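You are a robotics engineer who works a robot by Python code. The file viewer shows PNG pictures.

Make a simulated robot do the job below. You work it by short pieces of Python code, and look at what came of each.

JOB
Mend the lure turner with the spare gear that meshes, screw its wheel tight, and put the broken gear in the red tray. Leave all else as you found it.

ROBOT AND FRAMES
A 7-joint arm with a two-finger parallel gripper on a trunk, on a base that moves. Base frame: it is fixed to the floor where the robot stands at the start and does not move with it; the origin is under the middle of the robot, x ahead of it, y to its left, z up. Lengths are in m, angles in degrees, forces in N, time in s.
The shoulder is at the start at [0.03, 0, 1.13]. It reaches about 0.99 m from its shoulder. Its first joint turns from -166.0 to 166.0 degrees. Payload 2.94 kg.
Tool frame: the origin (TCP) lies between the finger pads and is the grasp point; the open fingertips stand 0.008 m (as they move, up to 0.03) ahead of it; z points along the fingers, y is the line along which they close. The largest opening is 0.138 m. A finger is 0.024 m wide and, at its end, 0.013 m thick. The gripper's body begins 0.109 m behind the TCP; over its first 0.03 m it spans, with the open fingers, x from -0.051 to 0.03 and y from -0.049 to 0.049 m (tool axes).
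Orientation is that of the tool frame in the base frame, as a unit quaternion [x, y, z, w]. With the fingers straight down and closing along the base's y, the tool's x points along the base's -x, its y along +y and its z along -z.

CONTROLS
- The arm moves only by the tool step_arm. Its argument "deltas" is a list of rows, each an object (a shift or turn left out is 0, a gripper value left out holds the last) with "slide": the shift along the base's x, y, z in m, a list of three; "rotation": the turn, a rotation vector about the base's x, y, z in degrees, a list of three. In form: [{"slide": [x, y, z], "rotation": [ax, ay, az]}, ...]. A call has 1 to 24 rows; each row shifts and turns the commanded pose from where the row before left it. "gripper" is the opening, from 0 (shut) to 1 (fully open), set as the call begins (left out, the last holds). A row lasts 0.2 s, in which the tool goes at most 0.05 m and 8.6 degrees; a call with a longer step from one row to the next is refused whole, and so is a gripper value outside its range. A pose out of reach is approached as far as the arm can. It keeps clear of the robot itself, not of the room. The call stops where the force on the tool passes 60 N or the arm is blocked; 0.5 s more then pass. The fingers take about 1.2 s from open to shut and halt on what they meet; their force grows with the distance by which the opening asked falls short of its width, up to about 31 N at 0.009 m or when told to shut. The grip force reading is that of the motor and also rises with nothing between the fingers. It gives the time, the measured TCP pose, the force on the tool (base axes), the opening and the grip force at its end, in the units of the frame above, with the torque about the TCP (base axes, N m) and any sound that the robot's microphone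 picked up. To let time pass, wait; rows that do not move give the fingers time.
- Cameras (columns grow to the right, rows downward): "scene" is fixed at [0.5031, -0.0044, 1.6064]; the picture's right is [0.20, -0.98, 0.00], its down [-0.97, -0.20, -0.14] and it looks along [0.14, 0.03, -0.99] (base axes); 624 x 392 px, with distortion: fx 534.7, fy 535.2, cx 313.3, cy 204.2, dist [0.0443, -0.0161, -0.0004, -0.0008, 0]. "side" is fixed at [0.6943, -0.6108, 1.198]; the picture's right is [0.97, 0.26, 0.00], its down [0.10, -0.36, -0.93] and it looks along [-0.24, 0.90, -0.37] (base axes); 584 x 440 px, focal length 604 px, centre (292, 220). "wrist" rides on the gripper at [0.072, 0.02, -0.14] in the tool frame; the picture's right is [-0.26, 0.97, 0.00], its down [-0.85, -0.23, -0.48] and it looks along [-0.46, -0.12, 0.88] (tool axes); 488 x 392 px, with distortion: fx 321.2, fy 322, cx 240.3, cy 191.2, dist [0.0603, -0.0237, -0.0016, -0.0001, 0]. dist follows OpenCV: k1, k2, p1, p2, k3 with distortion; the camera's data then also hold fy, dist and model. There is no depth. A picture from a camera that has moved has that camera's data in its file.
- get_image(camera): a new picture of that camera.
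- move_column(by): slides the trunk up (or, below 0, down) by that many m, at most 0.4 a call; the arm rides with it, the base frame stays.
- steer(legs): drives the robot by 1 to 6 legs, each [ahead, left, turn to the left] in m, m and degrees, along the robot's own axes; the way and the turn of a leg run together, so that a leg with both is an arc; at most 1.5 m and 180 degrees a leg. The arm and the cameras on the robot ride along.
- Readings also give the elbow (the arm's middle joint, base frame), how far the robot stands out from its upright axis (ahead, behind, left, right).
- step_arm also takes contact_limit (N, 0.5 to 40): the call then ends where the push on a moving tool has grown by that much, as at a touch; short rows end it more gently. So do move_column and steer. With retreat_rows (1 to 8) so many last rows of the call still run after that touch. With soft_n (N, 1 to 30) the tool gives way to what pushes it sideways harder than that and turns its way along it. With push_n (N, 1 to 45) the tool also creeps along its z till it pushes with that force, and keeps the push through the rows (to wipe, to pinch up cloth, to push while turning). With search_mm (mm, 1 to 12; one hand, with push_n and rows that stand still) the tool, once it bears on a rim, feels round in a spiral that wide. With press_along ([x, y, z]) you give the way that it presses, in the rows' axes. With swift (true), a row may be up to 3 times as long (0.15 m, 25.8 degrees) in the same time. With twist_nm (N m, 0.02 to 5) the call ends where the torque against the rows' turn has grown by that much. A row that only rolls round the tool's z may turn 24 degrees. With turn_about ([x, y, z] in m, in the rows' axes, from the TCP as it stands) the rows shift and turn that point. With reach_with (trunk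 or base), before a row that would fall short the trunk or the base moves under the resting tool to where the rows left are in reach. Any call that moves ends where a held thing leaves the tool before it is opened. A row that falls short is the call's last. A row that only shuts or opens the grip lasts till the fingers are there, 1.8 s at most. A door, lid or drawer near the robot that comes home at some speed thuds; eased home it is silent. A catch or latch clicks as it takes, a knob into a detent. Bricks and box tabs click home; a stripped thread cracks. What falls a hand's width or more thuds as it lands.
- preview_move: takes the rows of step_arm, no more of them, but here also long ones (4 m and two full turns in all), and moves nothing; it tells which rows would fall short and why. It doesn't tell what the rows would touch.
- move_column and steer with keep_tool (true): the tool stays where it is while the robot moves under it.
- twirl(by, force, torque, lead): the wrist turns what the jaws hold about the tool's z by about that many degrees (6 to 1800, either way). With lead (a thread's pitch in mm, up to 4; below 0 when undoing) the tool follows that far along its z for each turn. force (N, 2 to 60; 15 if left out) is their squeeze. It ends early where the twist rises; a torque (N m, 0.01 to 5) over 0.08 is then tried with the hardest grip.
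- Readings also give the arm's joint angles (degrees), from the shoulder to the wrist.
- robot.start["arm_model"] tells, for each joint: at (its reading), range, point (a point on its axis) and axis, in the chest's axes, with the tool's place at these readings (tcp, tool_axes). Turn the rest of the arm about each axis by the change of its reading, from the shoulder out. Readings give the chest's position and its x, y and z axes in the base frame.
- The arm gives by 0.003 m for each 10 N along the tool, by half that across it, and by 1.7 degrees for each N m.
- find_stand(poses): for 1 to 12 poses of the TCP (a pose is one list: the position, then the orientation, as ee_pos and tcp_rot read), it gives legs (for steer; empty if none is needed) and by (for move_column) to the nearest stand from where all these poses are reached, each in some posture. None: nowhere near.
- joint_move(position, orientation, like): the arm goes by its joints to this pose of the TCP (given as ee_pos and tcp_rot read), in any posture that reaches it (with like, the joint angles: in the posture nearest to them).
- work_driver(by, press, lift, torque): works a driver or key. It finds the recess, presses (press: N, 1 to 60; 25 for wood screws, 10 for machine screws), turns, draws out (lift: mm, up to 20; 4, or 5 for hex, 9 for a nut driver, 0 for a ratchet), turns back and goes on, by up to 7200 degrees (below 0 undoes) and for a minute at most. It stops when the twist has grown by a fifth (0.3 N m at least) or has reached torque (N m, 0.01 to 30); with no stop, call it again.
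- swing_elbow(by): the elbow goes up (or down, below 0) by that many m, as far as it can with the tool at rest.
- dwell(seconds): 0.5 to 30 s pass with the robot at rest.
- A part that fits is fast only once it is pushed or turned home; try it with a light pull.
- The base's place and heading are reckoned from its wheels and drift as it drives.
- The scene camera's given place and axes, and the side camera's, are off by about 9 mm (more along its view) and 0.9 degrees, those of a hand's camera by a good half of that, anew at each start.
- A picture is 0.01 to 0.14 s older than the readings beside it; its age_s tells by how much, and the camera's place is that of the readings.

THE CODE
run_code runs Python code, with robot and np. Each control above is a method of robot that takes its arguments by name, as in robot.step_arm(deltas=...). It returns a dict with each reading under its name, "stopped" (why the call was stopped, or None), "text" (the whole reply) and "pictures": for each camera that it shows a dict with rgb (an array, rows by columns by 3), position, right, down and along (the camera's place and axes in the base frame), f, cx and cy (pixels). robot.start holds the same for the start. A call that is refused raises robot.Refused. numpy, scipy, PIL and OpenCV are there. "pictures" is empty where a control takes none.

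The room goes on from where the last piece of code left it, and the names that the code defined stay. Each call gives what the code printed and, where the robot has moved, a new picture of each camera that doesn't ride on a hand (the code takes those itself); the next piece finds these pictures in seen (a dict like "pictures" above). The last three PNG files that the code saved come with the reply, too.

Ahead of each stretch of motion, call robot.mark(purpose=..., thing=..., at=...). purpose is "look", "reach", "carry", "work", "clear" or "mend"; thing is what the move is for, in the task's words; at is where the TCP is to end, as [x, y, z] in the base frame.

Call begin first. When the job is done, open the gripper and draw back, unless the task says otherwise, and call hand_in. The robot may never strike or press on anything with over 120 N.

Request:
begin()

```text
The code runs in /workdir/runs/start0.
time_s: 0.0
ee_pos: [0.4065, -0.1477, 1.0027]
tcp_rot: [0.0, 1.0, 0.0, 0.0]
ft_force: [-0.2, -0.3, 0.5]
ft_torque: [0.0, -0.02, -0.02]
gripper_width: 0.1381
finger_force: 0.2
joint angles: [22.3, 12.9, 1.0, 116.9, -0.3, 50.1, -21.1]
elbow: [0.1356, -0.0421, 1.4714]
trunk travel left (down, up): [-0.35, 0.104]
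robot x, y, heading: [0.0011, 0.0042, 0.0]
stands out: [0.458, 0.283, 0.283, 0.283]
chest position: [0.0012, -0.0005, 1.1309]
chest axes: [[1.0, 0.0, 0.0], [0.0, 1.0, 0.0], [0.0, 0.0, 1.0]]
at 0 s; pictures: scene, side
```

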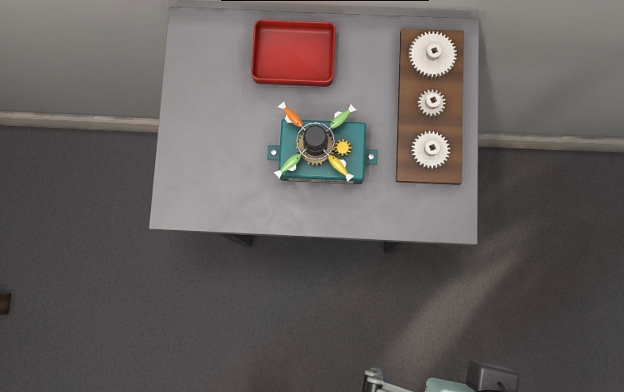

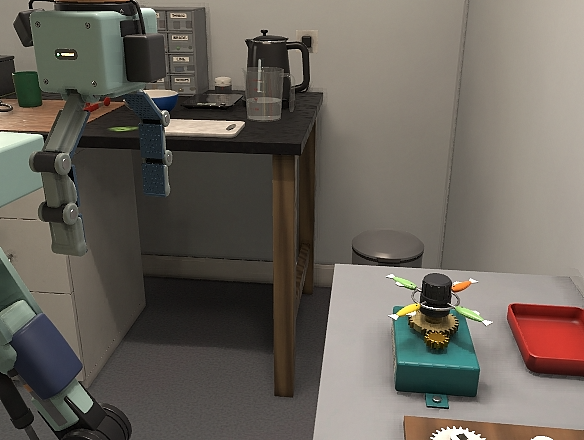

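```python
import numpy as np, cv2
from PIL import Image
print(robot.start.keys())
for k,v in robot.start.items():
    if k not in('pictures','text'): print(k, v)
P=robot.start['pictures']
for c,p in P.items():
    print(c,{k:v for k,v in p.items() if k!='rgb'})
def crop(p,x0,y0,x1,y1,s,name):
    im=Image.fromarray(p['rgb'][y0:y1,x0:x1]).resize(((x1-x0)*s,(y1-y0)*s),Image.LANCZOS); im.save(name)
crop(P['scene'],240,10,490,200,5,'a.png')
crop(P['side'],360,250,584,440,5,'b.png')
w=robot.get_image(camera='wrist')
print(w.keys())
pw=w['pictures']['wrist']
print({k:v for k,v in pw.items() if k!='rgb'})
Image.fromarray(pw['rgb']).save('c.png')
```

```text
dict_keys(['stopped', 'text', 'time_s', 'ee_pos', 'tcp_rot', 'ft_force', 'ft_torque', 'gripper_width', 'finger_force', 'joint angles', 'elbow', 'trunk travel left (down, up)', 'robot x, y, heading', 'stands out', 'chest position', 'chest axes', 'pictures', 'arm_model'])
stopped None
time_s 0.0
ee_pos [0.4065, -0.1477, 1.0027]
tcp_rot [0.0, 1.0, 0.0, 0.0]
ft_force [-0.2, -0.3, 0.5]
ft_torque [0.0, -0.02, -0.02]
gripper_width 0.1381
finger_force 0.2
joint angles [22.3, 12.9, 1.0, 116.9, -0.3, 50.1, -21.1]
elbow [0.1356, -0.0421, 1.4714]
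trunk travel left (down, up) [-0.35, 0.104]
robot x, y, heading [0.0011, 0.0042, 0.0]
stands out [0.458, 0.283, 0.283, 0.283]
chest position [0.0012, -0.0005, 1.1309]
chest axes [[1.0, 0.0, 0.0], [0.0, 1.0, 0.0], [0.0, 0.0, 1.0]]
arm_model {'at': [22.28, 12.93, 1.01, 116.94, -0.31, 50.12, -21.09], 'range': [[-164.0, 164.0], [-84.0, 118.0], [-147.0, 147.0], [2.0, 147.0], [-164.0, 164.0], [-115.0, 115.0], [-172.0, 172.0]], 'point': [[0.03, 0.0, -0.14], [0.03, 0.0, 0.0], [0.0524, -0.0092, 0.1053], [0.1356, -0.0426, 0.3432], [0.2362, -0.0816, 0.2977], [0.4066, -0.1474, 0.1451], [0.4066, -0.1474, 0.0751]], 'axis': [[0.0, 0.0, -1.0], [0.3791, 0.9254, 0.0], [0.2071, -0.0848, 0.9746], [0.3632, 0.9317, 0.0039], [0.716, -0.2764, -0.6411], [0.3599, 0.933, -0.0002], [0.0001, -0.0003, -1.0]], 'slides': [False, False, False, False, False, False, False], 'tcp': [0.4067, -0.1475, -0.1269], 'tool_axes': [[-1.0, 0.0, -0.0001], [0.0, 1.0, -0.0003], [0.0001, -0.0003, -1.0]]}
scene {'position': array([ 0.5031, -0.0044,  1.6064]), 'right': array([ 0.2038, -0.979 ,  0.    ]), 'down': array([-0.9694, -0.2019, -0.1394]), 'along': array([ 0.1364,  0.0284, -0.9902]), 'f': 534.7, 'cx': 313.3, 'cy': 204.2, 'fy': 535.2, 'dist': array([ 0.0443, -0.0161, -0.0004, -0.0008,  0.    ]), 'model': 'radial', 'age_s': 0.1}
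wrist {'position': array([ 0.3361, -0.1284,  1.142 ]), 'right': array([ 0.2631,  0.9648, -0.    ]), 'down': array([ 0.8485, -0.2314,  0.476 ]), 'along': array([ 0.4592, -0.1254, -0.8795]), 'f': 321.2, 'cx': 240.3, 'cy': 191.2, 'fy': 322.0, 'dist': array([ 0.0603, -0.0237, -0.0016, -0.0001,  0.    ]), 'model': 'radial', 'age_s': 0.098}
side {'position': array([ 0.6943, -0.6108,  1.198 ]), 'right': array([0.9663, 0.2575, 0.    ]), 'down': array([ 0.0953, -0.3576, -0.929 ]), 'along': array([-0.2392,  0.8977, -0.37  ]), 'f': 604.4, 'cx': 292.0, 'cy': 220.0, 'age_s': 0.101}
dict_keys(['stopped', 'text', 'taken', 'pictures'])
{'position': array([ 0.3361, -0.1284,  1.142 ]), 'right': array([ 0.2631,  0.9648, -0.    ]), 'down': array([ 0.8485, -0.2314,  0.476 ]), 'along': array([ 0.4592, -0.1254, -0.8795]), 'f': 321.2, 'cx': 240.3, 'cy': 191.2, 'fy': 322.0, 'dist': array([ 0.0603, -0.0237, -0.0016, -0.0001,  0.    ]), 'model': 'radial', 'age_s': 0.098}
at 0 s; pictures: a.png, b.png, c.png
```

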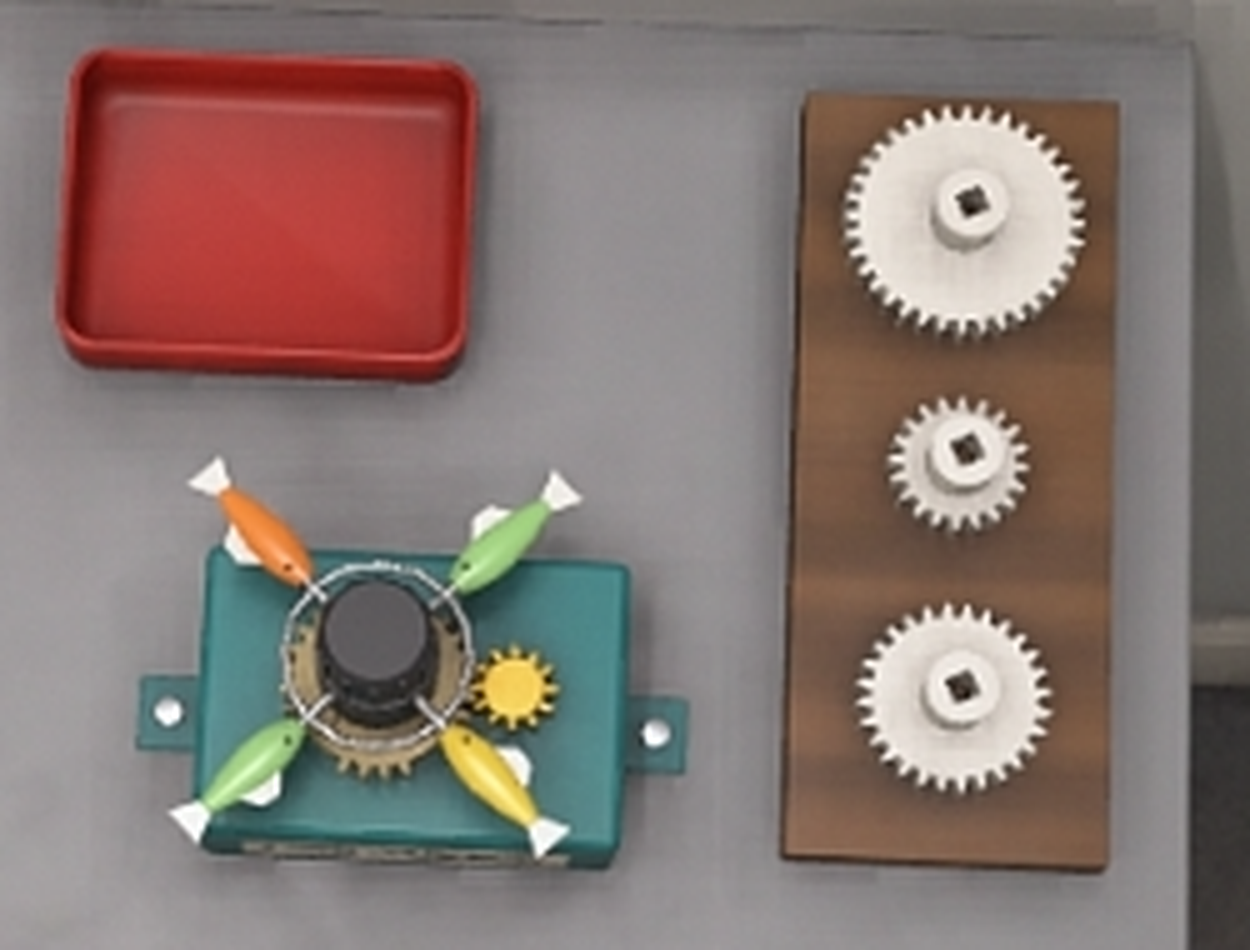

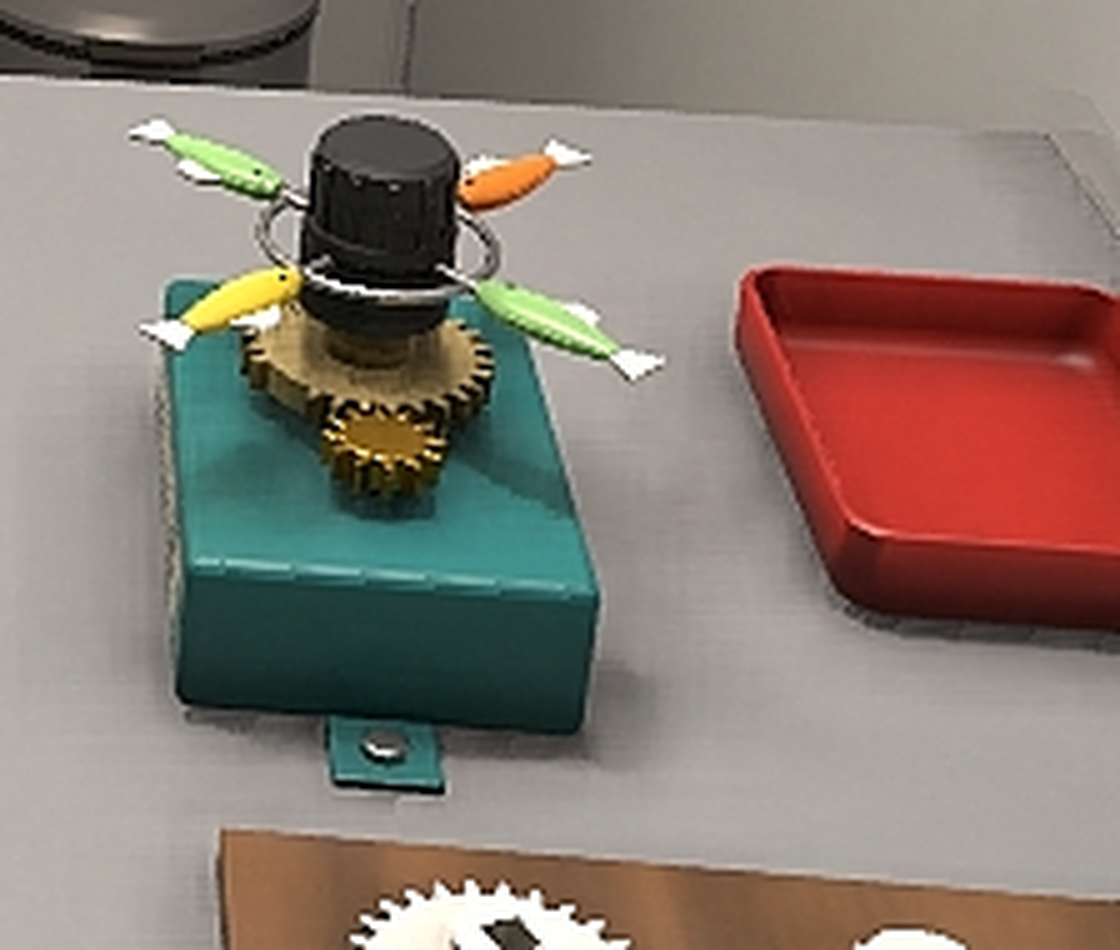

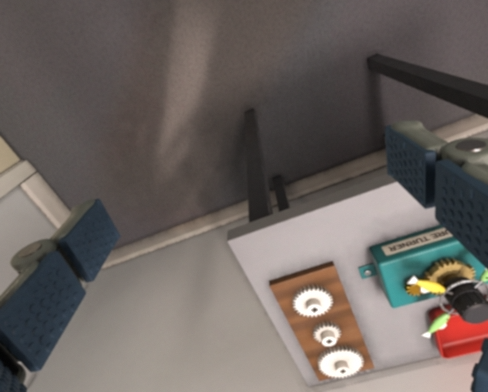

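```python
from scipy.spatial.transform import Rotation as Rot
def K(p): return np.array([[p['f'],0,p['cx']],[0,p.get('fy',p['f']),p['cy']],[0,0,1.]])
def D(p): return np.array(p.get('dist',np.zeros(5)),float)
def Rm(p): return np.array([p['right'],p['down'],p['along']],float)
def ray(p,u,v):
    n=cv2.undistortPoints(np.array([[[u,v]]],float),K(p),D(p))[0,0]
    d=Rm(p).T@np.array([n[0],n[1],1.]); return np.array(p['position'],float),d/np.linalg.norm(d)
def proj(p,X):
    X=np.atleast_2d(np.array(X,float)); Y=(X-p['position'])@Rm(p).T
    return cv2.projectPoints(Y,np.zeros(3),np.zeros(3),K(p),D(p))[0][:,0]
def atz(p,u,v,z):
    o,d=ray(p,u,v); return o+d*(z-o[2])/d[2]
def tri(*obs):
    A=np.zeros((3,3));b=np.zeros(3);rs=[]
    for p,u,v in obs:
        o,d=ray(p,u,v);M=np.eye(3)-np.outer(d,d);A+=M;b+=M@o;rs.append((o,M))
    X=np.linalg.solve(A,b);return X,[round(float(np.linalg.norm(M@(X-o))),4) for o,M in rs]
np.set_printoptions(precision=4,suppress=True)
S0=P['scene'];D0=P['side'];W0=pw
def sa(x,y): return (S0,240+(x+.5)/5-.5,10+(y+.5)/5-.5)
def sb(x,y): return (D0,360+(x+.5)/5-.5,250+(y+.5)/5-.5)
pts={'knobtop':(sa(376,630),sb(386,148)),
'pinion':(sa(514,686),sb(385,432)),
'screwR':(sa(655,733),sb(384,744)),
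'tail_yellow':(sa(550,838),sb(160,333)),
'tail_green_far':(sa(563,490),sb(642,364)),
'tail_orange':(sa(209,475),sb(572,155)),
'tail_green_near':(sa(188,822),sb(148,131)),
'box_top_FR':(sa(630,566),sb(597,592)),
'box_top_NR':(sa(620,850),sb(190,563)),
'board_NL':(sa(782,856),sb(222,830)),
'tray_NR':(sa(455,352),sb(855,530)),
'gearM hole':(sa(961,686),sb(512,935)),
}
for k,o in pts.items(): print(k,*tri(*o))
print('table corner',tri((S0,150,228),(D0,335,264)))
print('table corner NR',tri((S0,477,243),(W0,228,238)))
print('gearM',tri(sa(961,686),(W0,313,305)),'gearS',tri(sa(966,449),(W0,327,339)),'gearL',tri(sa(972,203),(W0,342,369)))
crop(W0,250,210,488,392,5,'c.png')
crop(S0,265,90,385,195,10,'a.png')
crop(D0,380,265,500,385,9,'b.png')
```

```text
knobtop [0.6971 0.034  0.877 ] [0.0018, 0.0018]
pinion [ 0.7026 -0.0072  0.8269] [0.0014, 0.0014]
screwR [ 0.7089 -0.0541  0.7785] [0.0017, 0.0017]
tail_yellow [ 0.6532 -0.026   0.8557] [0.0019, 0.0019]
tail_green_far [ 0.7551 -0.0095  0.8542] [0.0019, 0.0019]
tail_orange [0.7408 0.0927 0.8513] [0.0006, 0.0006]
tail_green_near [0.6383 0.0767 0.8525] [0.0009, 0.0009]
box_top_FR [ 0.75   -0.0346  0.8118] [0.002, 0.002]
box_top_NR [ 0.6637 -0.0484  0.8127] [0.0008, 0.0008]
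board_NL [ 0.6774 -0.0998  0.7853] [0.0011, 0.0011]
tray_NR [0.8114 0.0322 0.7945] [0.0029, 0.0029]
gearM hole [ 0.7341 -0.1411  0.8069] [0.0027, 0.0027]
table corner (array([0.5316, 0.263 , 0.7679]), [0.0021, 0.0021])
table corner NR (array([ 0.6109, -0.2337,  0.7576]), [0.012, 0.012])
gearM (array([ 0.7375, -0.133 ,  0.7954]), [0.01, 0.01]) gearS (array([ 0.8116, -0.1223,  0.7996]), [0.0081, 0.0081]) gearL (array([ 0.8899, -0.1094,  0.8015]), [0.0084, 0.0084])
at 0 s; pictures: c.png, a.png, b.png
```

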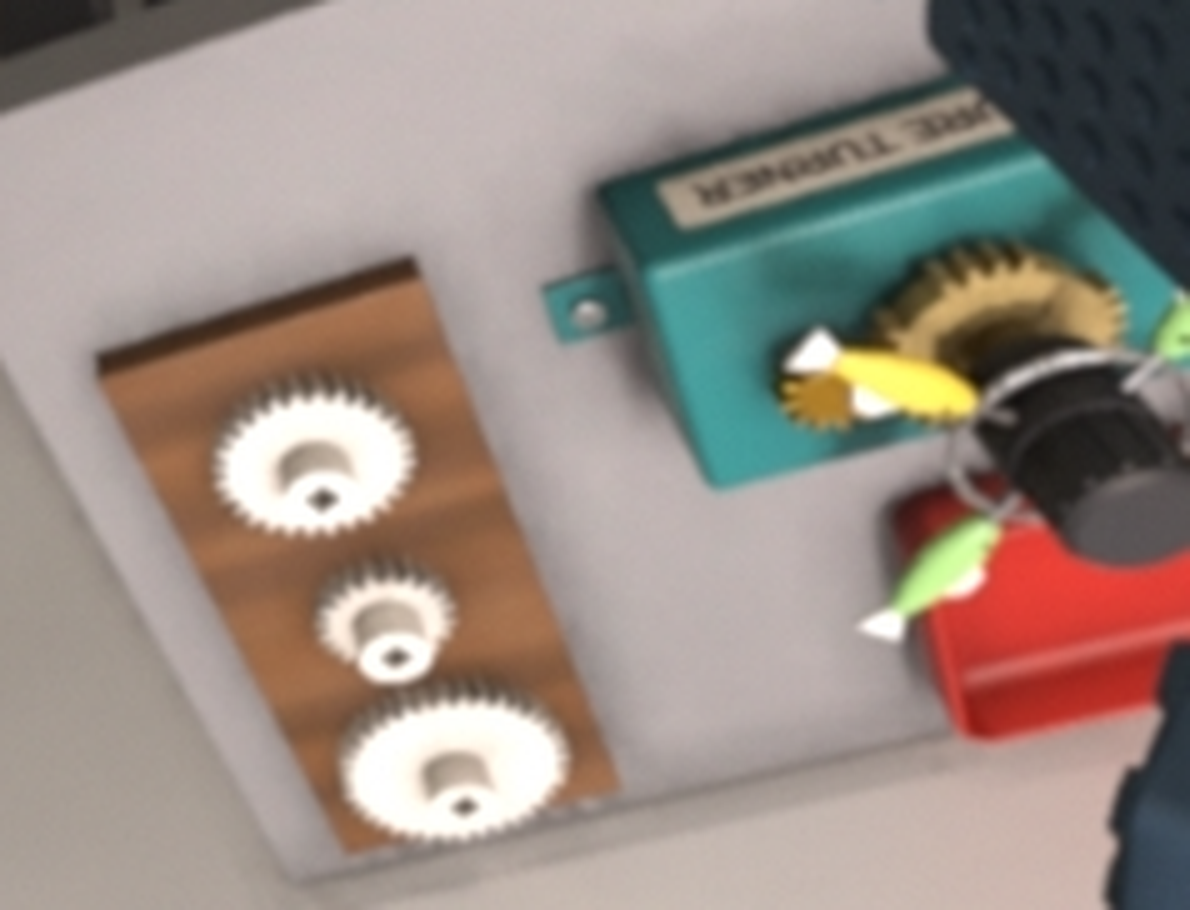

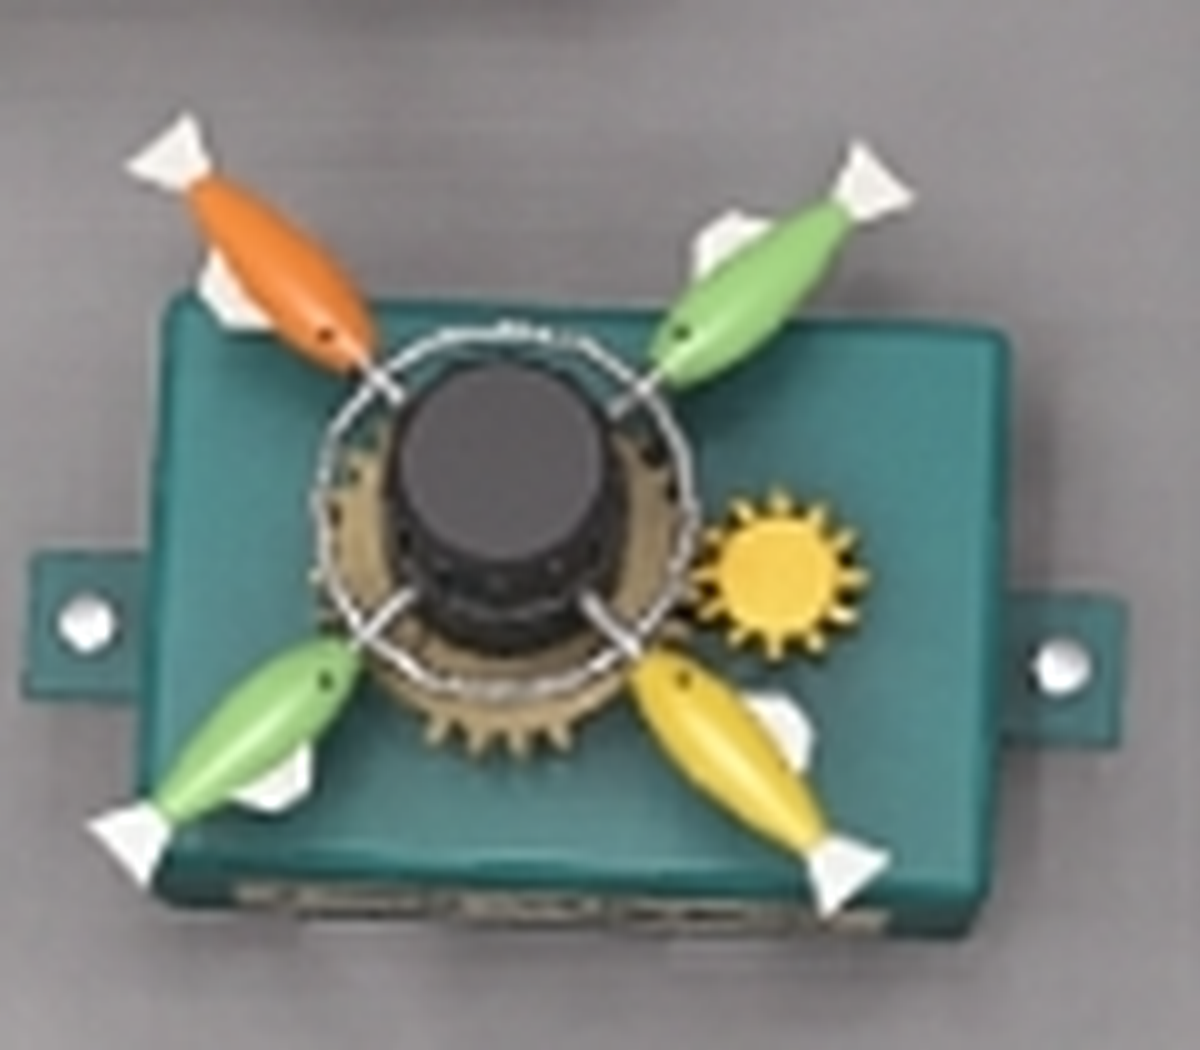

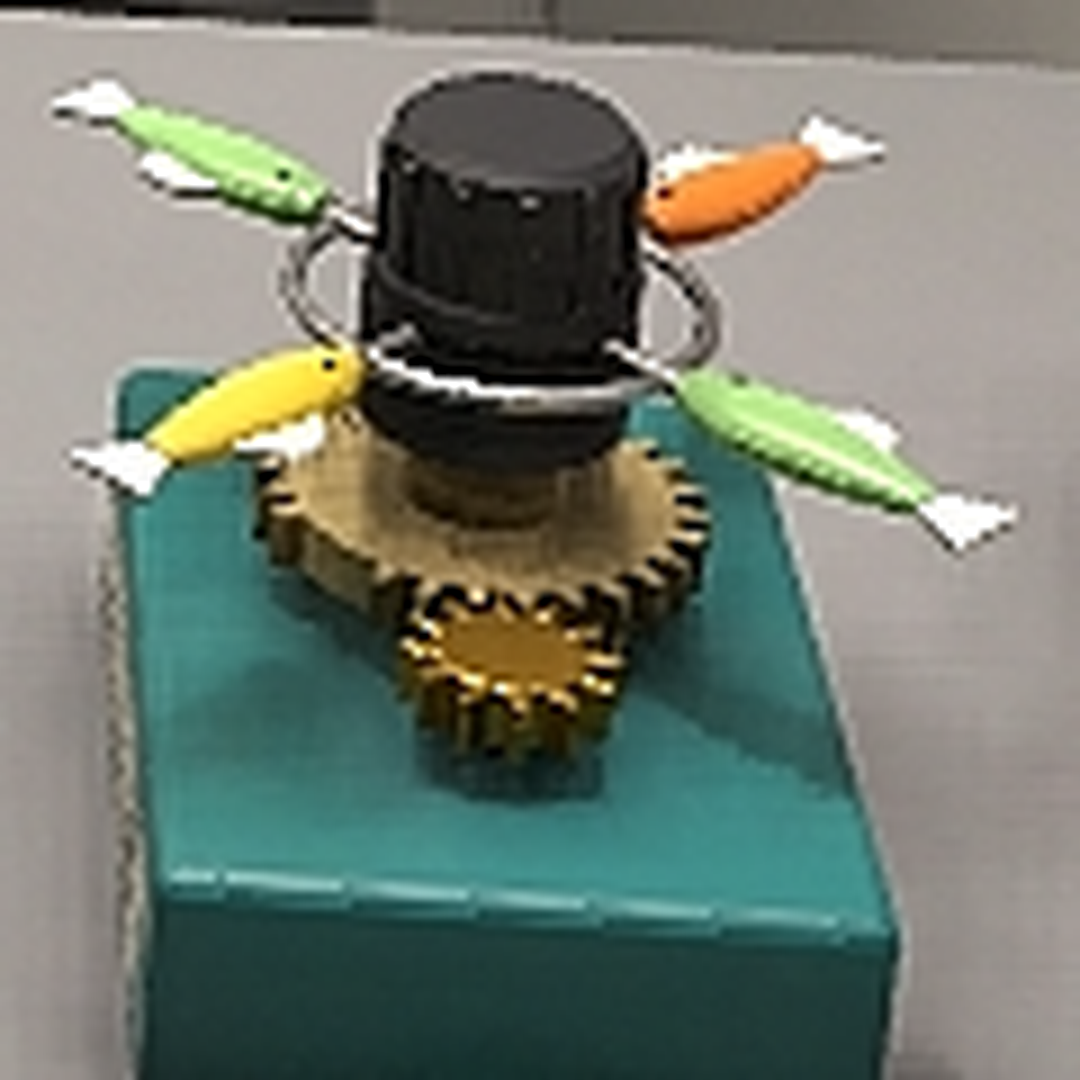

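```python
zt=0.773
for n,(u,v) in {'tNL':(150,228),'tNR':(477,243),'tFR':(478,18),'tFL':(169,8),'tray_c':(294,53),'park':(218,160)}.items(): print(n,atz(S0,u,v,zt))
for n,(x0,x1,y,z) in {'L':(843,1087,220,0.795),'S':(888,1031,464,.795),'M':(856,1054,698,.795),'hubM':(923,1000,688,.81),'knob':(325,427,630,.877),'pin':(470,559,686,.827),'ring':(283,473,655,.853)}.items():
    a=atz(*sa(x0,y),z);b=atz(*sa(x1,y),z);print(n,(a+b)/2,np.linalg.norm(a-b))
q=[0,1,0,0]
poses=[[0.697,0.034,0.89]+q,[0.697,0.034,0.98]+q,[0.735,-0.14,0.82]+q,[0.86,0.08,0.82]+q,[0.86,0.08,0.92]+q,[0.68,0.19,0.82]+q]
r=robot.find_stand(poses=poses);print(r)
crop(S0,400,120,465,180,16,'a.png')
```

```text
tNL [0.5294 0.2608 0.773 ]
tNR [ 0.6102 -0.2418  0.773 ]
tFR [ 0.9746 -0.1823  0.773 ]
tFL [0.8881 0.3179 0.773 ]
tray_c [0.8553 0.1011 0.773 ]
park [0.6564 0.1822 0.773 ]
L [ 0.8895 -0.1174  0.795 ] 0.07718111656266205
S [ 0.8104 -0.1299  0.795 ] 0.04472315662450918
M [ 0.7362 -0.1418  0.795 ] 0.06122403151919289
hubM [ 0.7354 -0.1406  0.81  ] 0.023378932237440832
knob [0.699  0.0342 0.877 ] 0.028595600243457114
pin [ 0.704  -0.0071  0.827 ] 0.026584254470625672
ring [0.6983 0.0334 0.853 ] 0.054949463294251835
{'stopped': None, 'text': 'legs: [[0.3, 0.0, 0.0]]\nby: 0.0', 'legs': [[0.3, 0.0, 0.0]], 'by': 0.0, 'pictures': {}}
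at 0 s; pictures: scene, side, a.png
```

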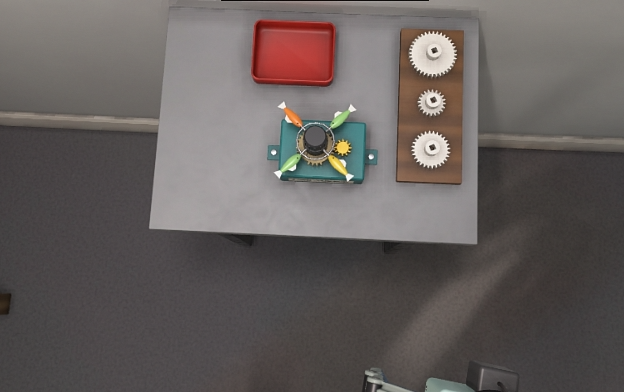

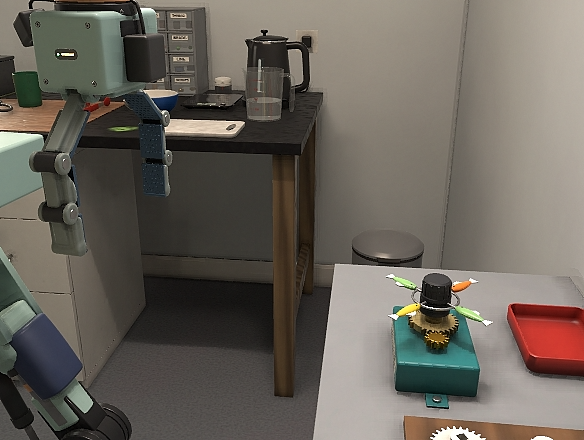

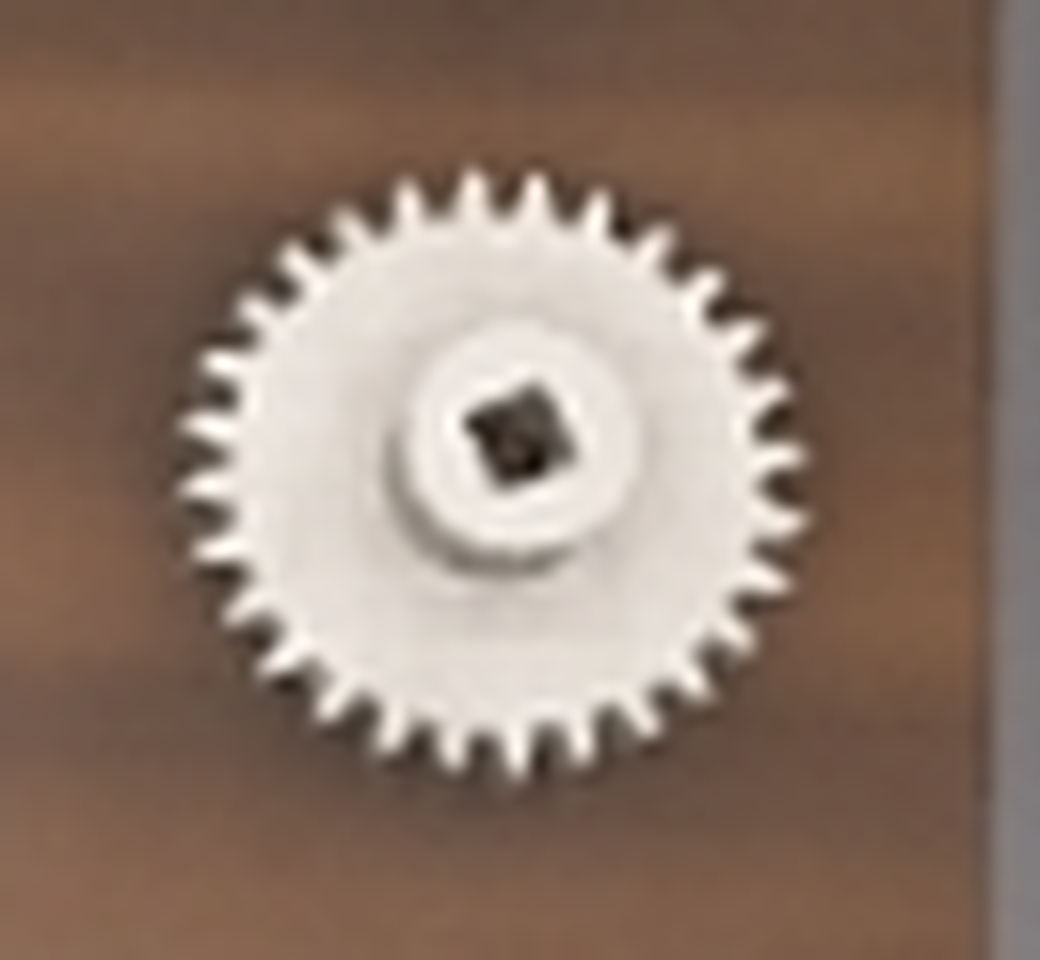

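```python
cur=np.array(robot.start['ee_pos'])
for sh in (0.16,0.2):
    pts_=[np.array(p[:3])-[sh,0,0] for p in poses]
    rows=[];c=cur
    for p in pts_:
        rows.append({'slide':list(map(float,p-c))});c=p
    print(sh,robot.preview_move(deltas=rows)['text'])
```

```text
0.16 every row is in reach
0.2 every row is in reach
at 0 s; pictures: scene, side
```

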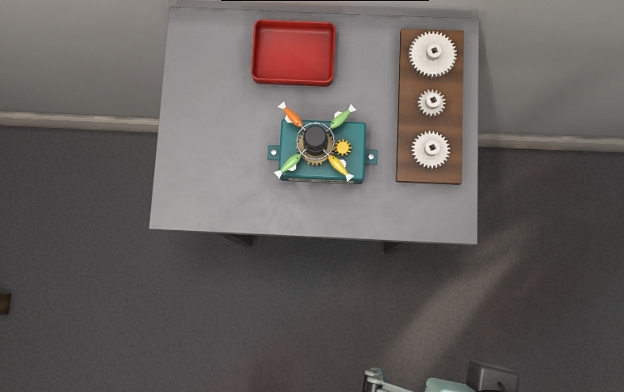

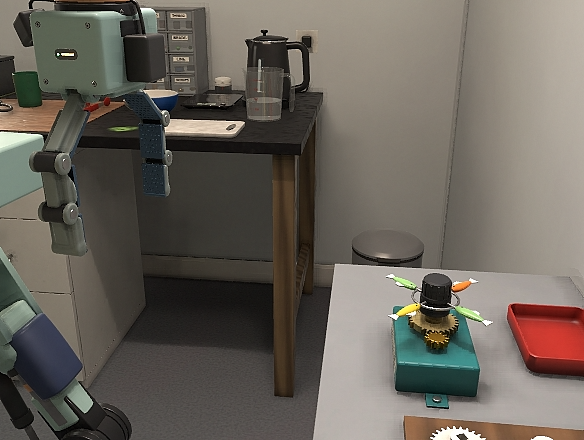

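```python
def brief(r):
    for k in ('stopped','time_s','ee_pos','tcp_rot','ft_force','ft_torque','gripper_width','finger_force','joint angles'):
        if k in r: print(k,r[k],end=' | ')
    print()
robot.mark(purpose='reach',thing='wheel of the lure turner',at=[0.597,-0.148,1.003])
r=robot.steer(legs=[[0.19,0,0]]);print(r['text'])
last=r
W1=robot.get_image(camera='wrist')['pictures']['wrist']
crop(W1,0,0,488,392,2,'c.png')
```

```text
time_s: 1.7
ee_pos: [0.5944, -0.1492, 1.0036]
tcp_rot: [0.001, 1.0, 0.0, 0.001]
ft_force: [0.0, -0.4, 0.1]
ft_torque: [0.0, -0.03, 0.01]
gripper_width: 0.1381
finger_force: 0.1
joint angles: [22.3, 12.9, 1.0, 116.9, -0.3, 50.1, -21.1]
elbow: [0.3257, -0.0434, 1.4736]
trunk travel left (down, up): [-0.35, 0.104]
robot x, y, heading: [0.1892, 0.0013, 0.2]
stands out: [0.458, 0.283, 0.283, 0.283]
chest position: [0.1893, 0.0003, 1.1306]
chest axes: [[1.0, -0.003, 0.0001], [0.003, 1.0, 0.0], [-0.0001, 0.0, 1.0]]
at 2 s; pictures: scene, side, c.png
```

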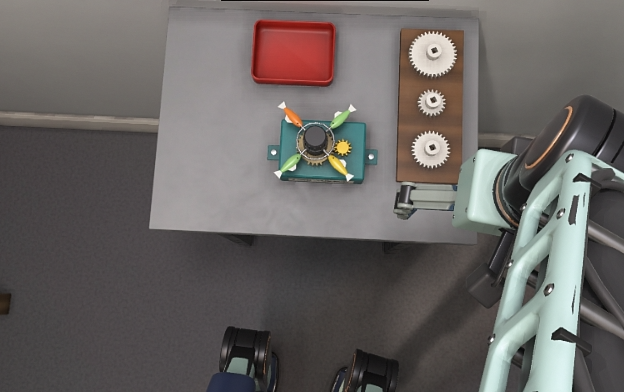

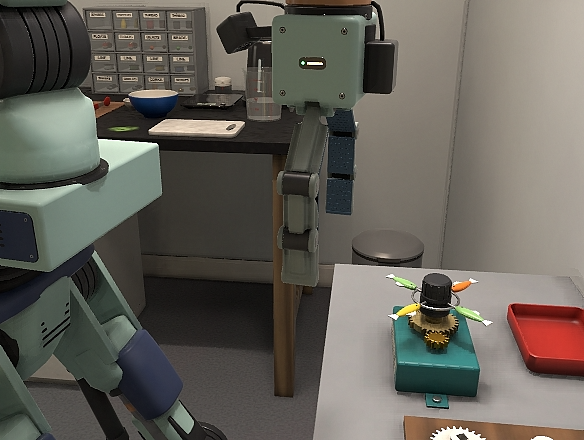

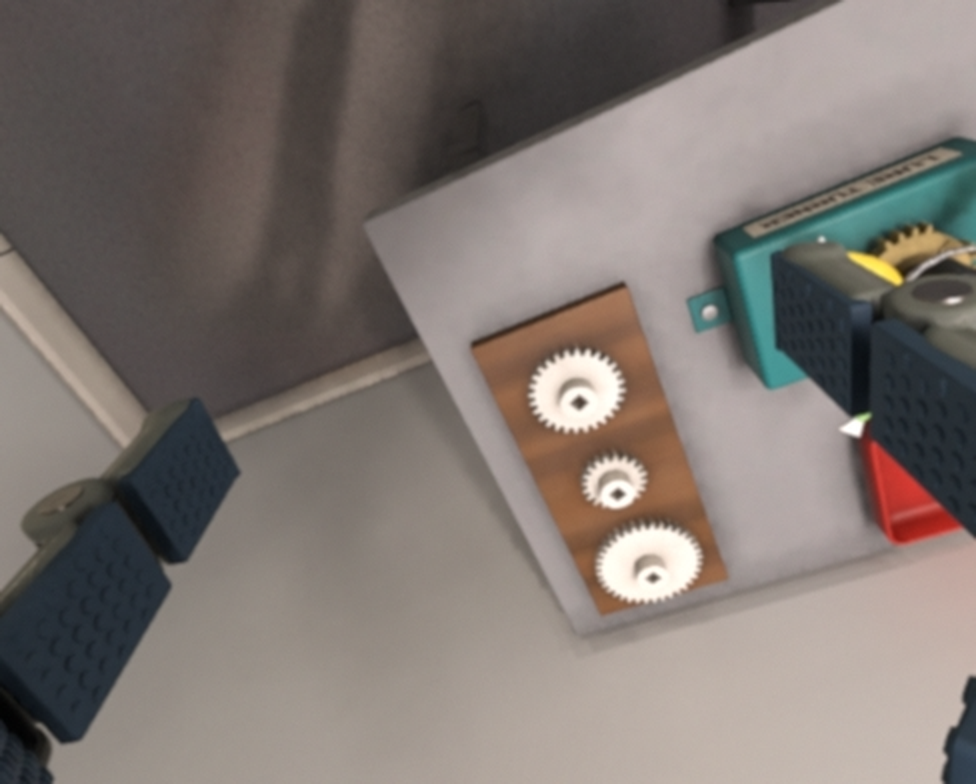

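```python
R0=Rot.from_quat([0,1,0,0])
def Ryaw(a): return Rot.from_euler('z',a,degrees=True)*R0
def path_rows(p0,r0,wps,r1,vmax=0.04,amax=7.5,nmin=2):
    pts=[np.array(p0,float)]+[np.array(w,float) for w in wps]
    # rounded polyline (Chaikin)
    for _ in range(3):
        if len(pts)>2:
            new=[pts[0]]
            for i in range(1,len(pts)-1):
                a,b,c=pts[i-1],pts[i],pts[i+1]
                da=min(0.25*np.linalg.norm(a-b),0.02);dc=min(0.25*np.linalg.norm(c-b),0.02)
                new+= [b+(a-b)/max(np.linalg.norm(a-b),1e-9)*da, b+(c-b)/max(np.linalg.norm(c-b),1e-9)*dc]
            pts=new+[pts[-1]]
    pts=np.array(pts);s=np.r_[0,np.cumsum(np.linalg.norm(np.diff(pts,axis=0),axis=1))]
    rv=(r1*r0.inv()).as_rotvec(degrees=True)
    n=int(max(nmin,np.ceil(1.3*s[-1]/vmax),np.ceil(1.3*np.linalg.norm(rv)/amax)));n=min(n,24)
    t=np.linspace(0,1,n+1);f=0.5*t+0.5*(3*t**2-2*t**3)
    X=np.array([np.interp(f*s[-1],s,pts[:,k]) for k in range(3)]).T if s[-1]>1e-9 else np.repeat(pts[:1],n+1,0)
    return [{'slide':[float(x) for x in X[i+1]-X[i]],'rotation':[float(x) for x in rv*(f[i+1]-f[i])]} for i in range(n)]
def go(wps,R=None,vmax=0.04,amax=7.5,nmin=2,hold=0,**kw):
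    global last
    r0=Rot.from_quat(last['tcp_rot'])
    if np.ndim(wps)==1: wps=[wps]
    rows=path_rows(last['ee_pos'],r0,wps,R if R is not None else r0,vmax,amax,nmin)+[{'slide':[0,0,0]}]*hold
    last=robot.step_arm(deltas=rows,**kw);brief(last)
    if 'sound' in last['text'].lower(): print(last['text'])
    return last
def wpic():
    p=robot.get_image(camera='wrist')['pictures']['wrist'];p['ee']=np.array(last['ee_pos']);p['q']=np.array(last['tcp_rot']);return p
W1['ee']=np.array(last['ee_pos']);W1['q']=np.array(last['tcp_rot'])
robot.mark(purpose='reach',thing='wheel of the lure turner',at=[0.697,0.034,0.945])
r=go([[0.68,0.0,0.99],[0.697,0.034,0.945]],Ryaw(0),gripper=0.42)
print(r['text'])
W2=wpic();crop(W2,0,0,488,392,2,'c.png')
```

```text
stopped None | time_s 3.8 | ee_pos [0.6987, 0.0343, 0.9429] | tcp_rot [0.002, 1.0, -0.001, -0.001] | ft_force [0.2, 0.0, 0.1] | ft_torque [-0.04, 0.03, 0.0] | gripper_width 0.0581 | finger_force 0.1 | joint angles [0.7, 28.8, 6.4, 104.4, -4.4, 47.2, 8.0] | 
time_s: 3.8
ee_pos: [0.6987, 0.0343, 0.9429]
tcp_rot: [0.002, 1.0, -0.001, -0.001]
ft_force: [0.2, 0.0, 0.1]
ft_torque: [-0.04, 0.03, 0.0]
gripper_width: 0.0581
finger_force: 0.1
joint angles: [0.7, 28.8, 6.4, 104.4, -4.4, 47.2, 8.0]
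elbow: [0.4225, -0.0004, 1.4294]
joints allow a turn about the tool's z of: [220.0, -220.0]
trunk travel left (down, up): [-0.35, 0.104]
robot x, y, heading: [0.1904, -0.001, -0.1]
stands out: [0.561, 0.283, 0.283, 0.283]
chest position: [0.1898, -0.0009, 1.1301]
chest axes: [[1.0, -0.003, 0.0001], [0.003, 1.0, 0.0001], [-0.0001, -0.0001, 1.0]]
at 4 s; pictures: scene, side, c.png
```

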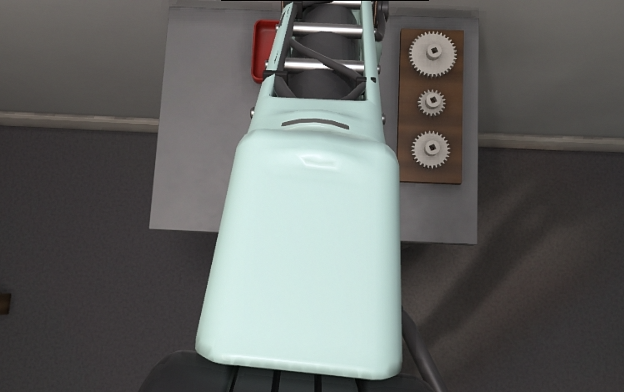

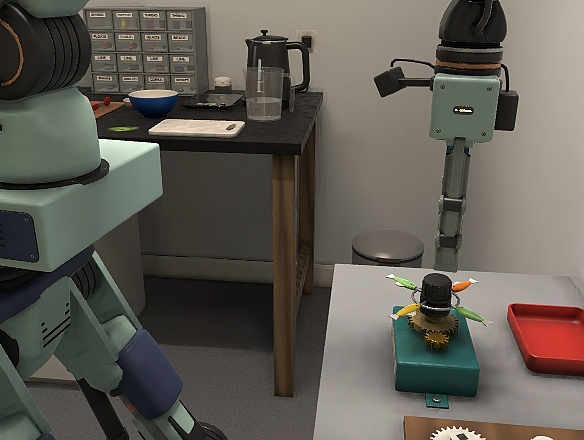

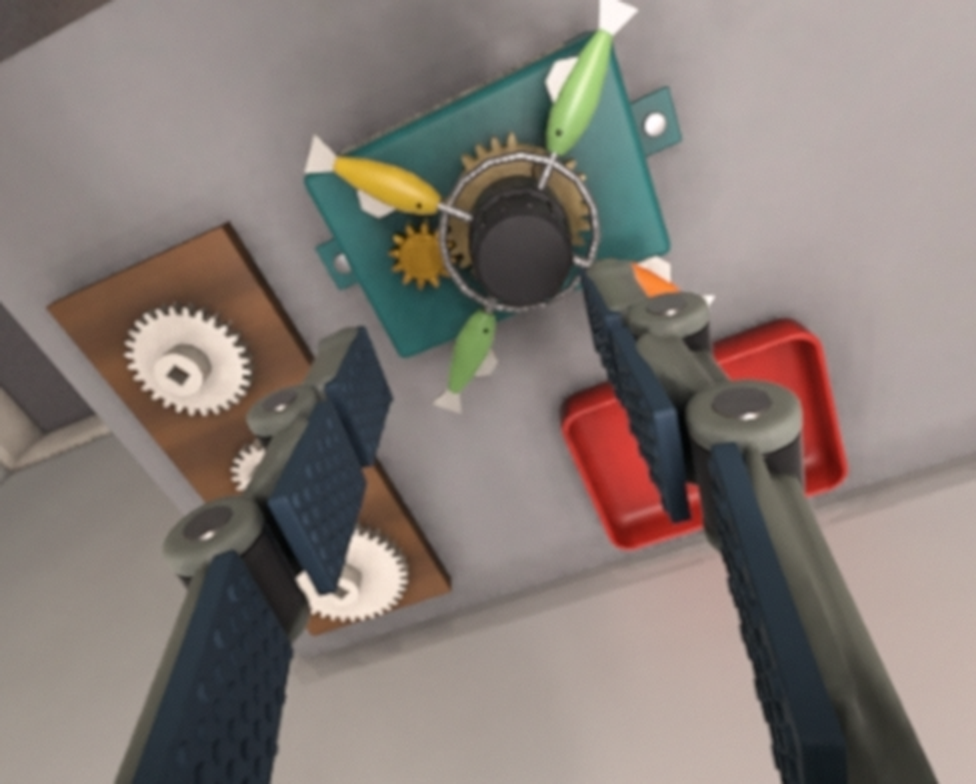

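```python
D2=seen['side'];S2=seen['scene']
def crop2(p,x0,y0,x1,y1,s,name,gamma=1.0,pts=None):
    a=p['rgb'][y0:y1,x0:x1].astype(float)/255
    a=(a**gamma*255).astype(np.uint8)
    im=np.array(Image.fromarray(a).resize(((x1-x0)*s,(y1-y0)*s),Image.BICUBIC))
    if pts is not None:
        for u,v in pts:
            cv2.circle(im,(int(round((u-x0+.5)*s-.5)),int(round((v-y0+.5)*s-.5))),2,(255,0,255),-1)
    Image.fromarray(im).save(name)
crop2(W2,140,0,380,220,5,'a.png',0.7)
crop2(D2,380,180,510,350,7,'b.png',0.7)
crop2(W2,10,100,230,330,5,'c.png',0.8)
print({k:v for k,v in W2.items() if k!='rgb'})
```

```text
{'position': array([0.628 , 0.0538, 1.0822]), 'right': array([ 0.2668,  0.9638, -0.0025]), 'down': array([ 0.8487, -0.2338,  0.4745]), 'along': array([ 0.4568, -0.1287, -0.8803]), 'f': 321.2, 'cx': 240.3, 'cy': 191.2, 'fy': 322.0, 'dist': array([ 0.0603, -0.0237, -0.0016, -0.0001,  0.    ]), 'model': 'radial', 'age_s': 0.125, 'ee': array([0.6987, 0.0343, 0.9429]), 'q': array([ 0.002,  1.   , -0.001, -0.001])}
at 4 s; pictures: a.png, b.png, c.png
```

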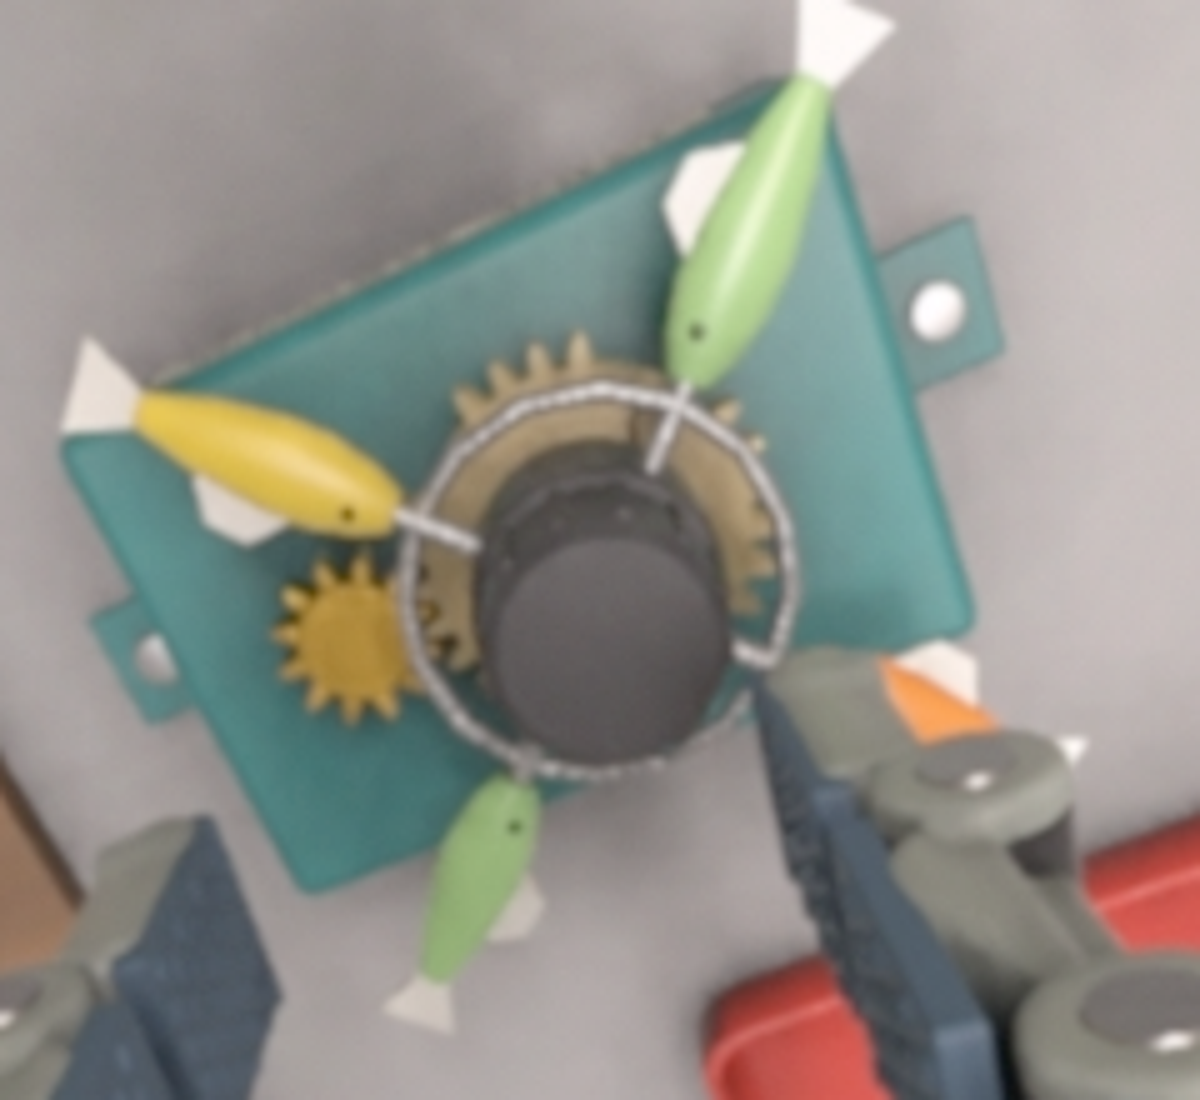

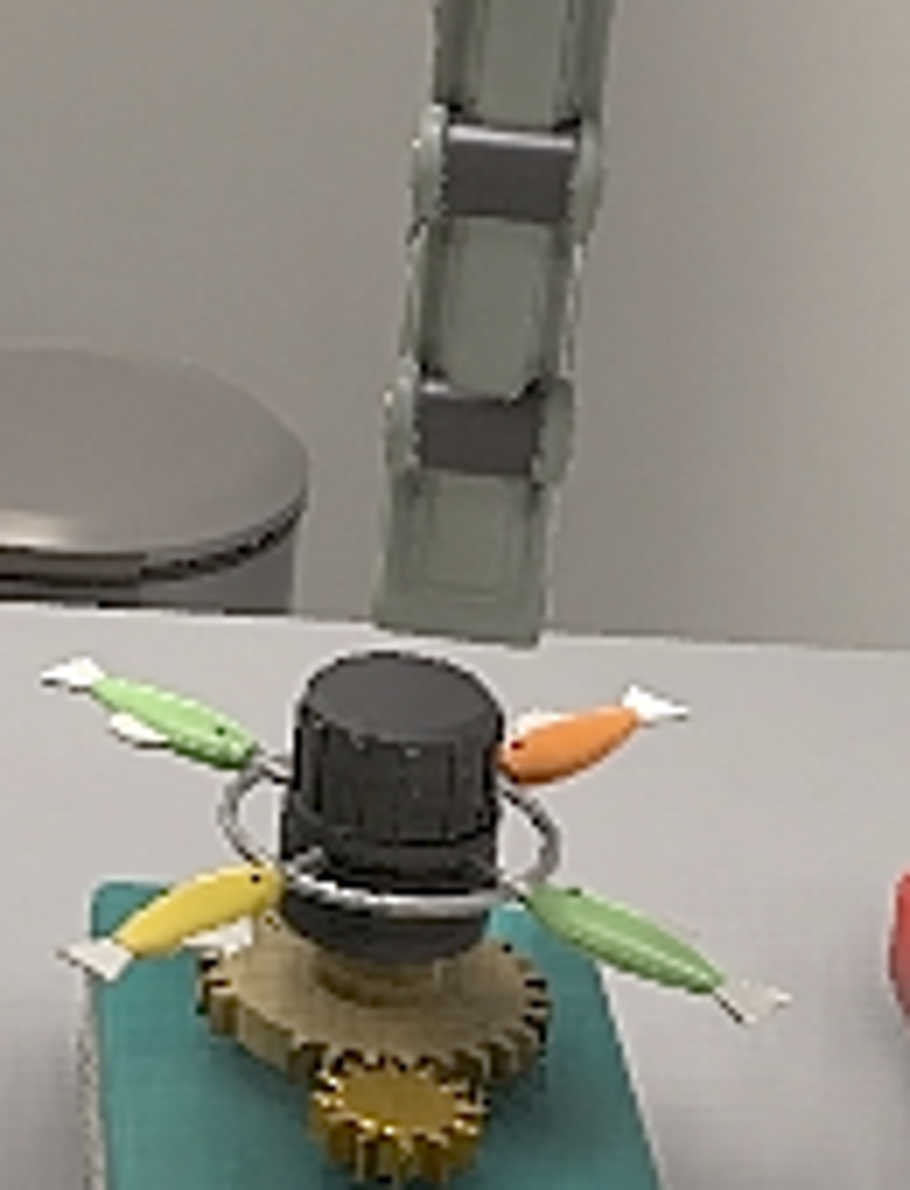

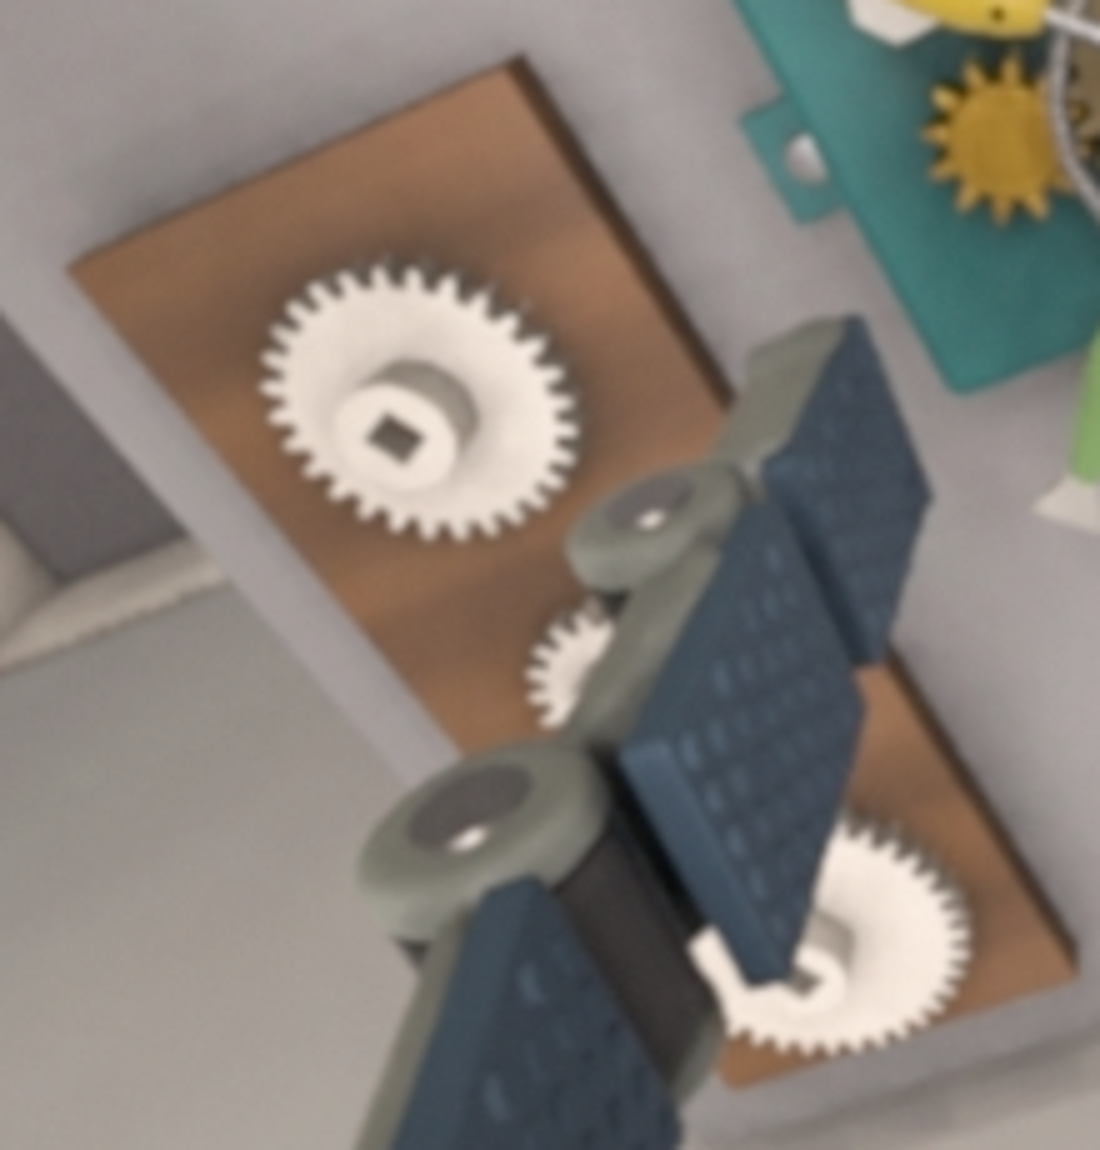

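```python
crop2(W1,220,120,400,320,6,'a.png',1.0)
crop2(W0,0,100,488,300,3,'b.png',0.7)
crop2(D0,390,370,584,440,6,'c.png',1.0)
```

```text
at 4 s; pictures: a.png, b.png, c.png
```

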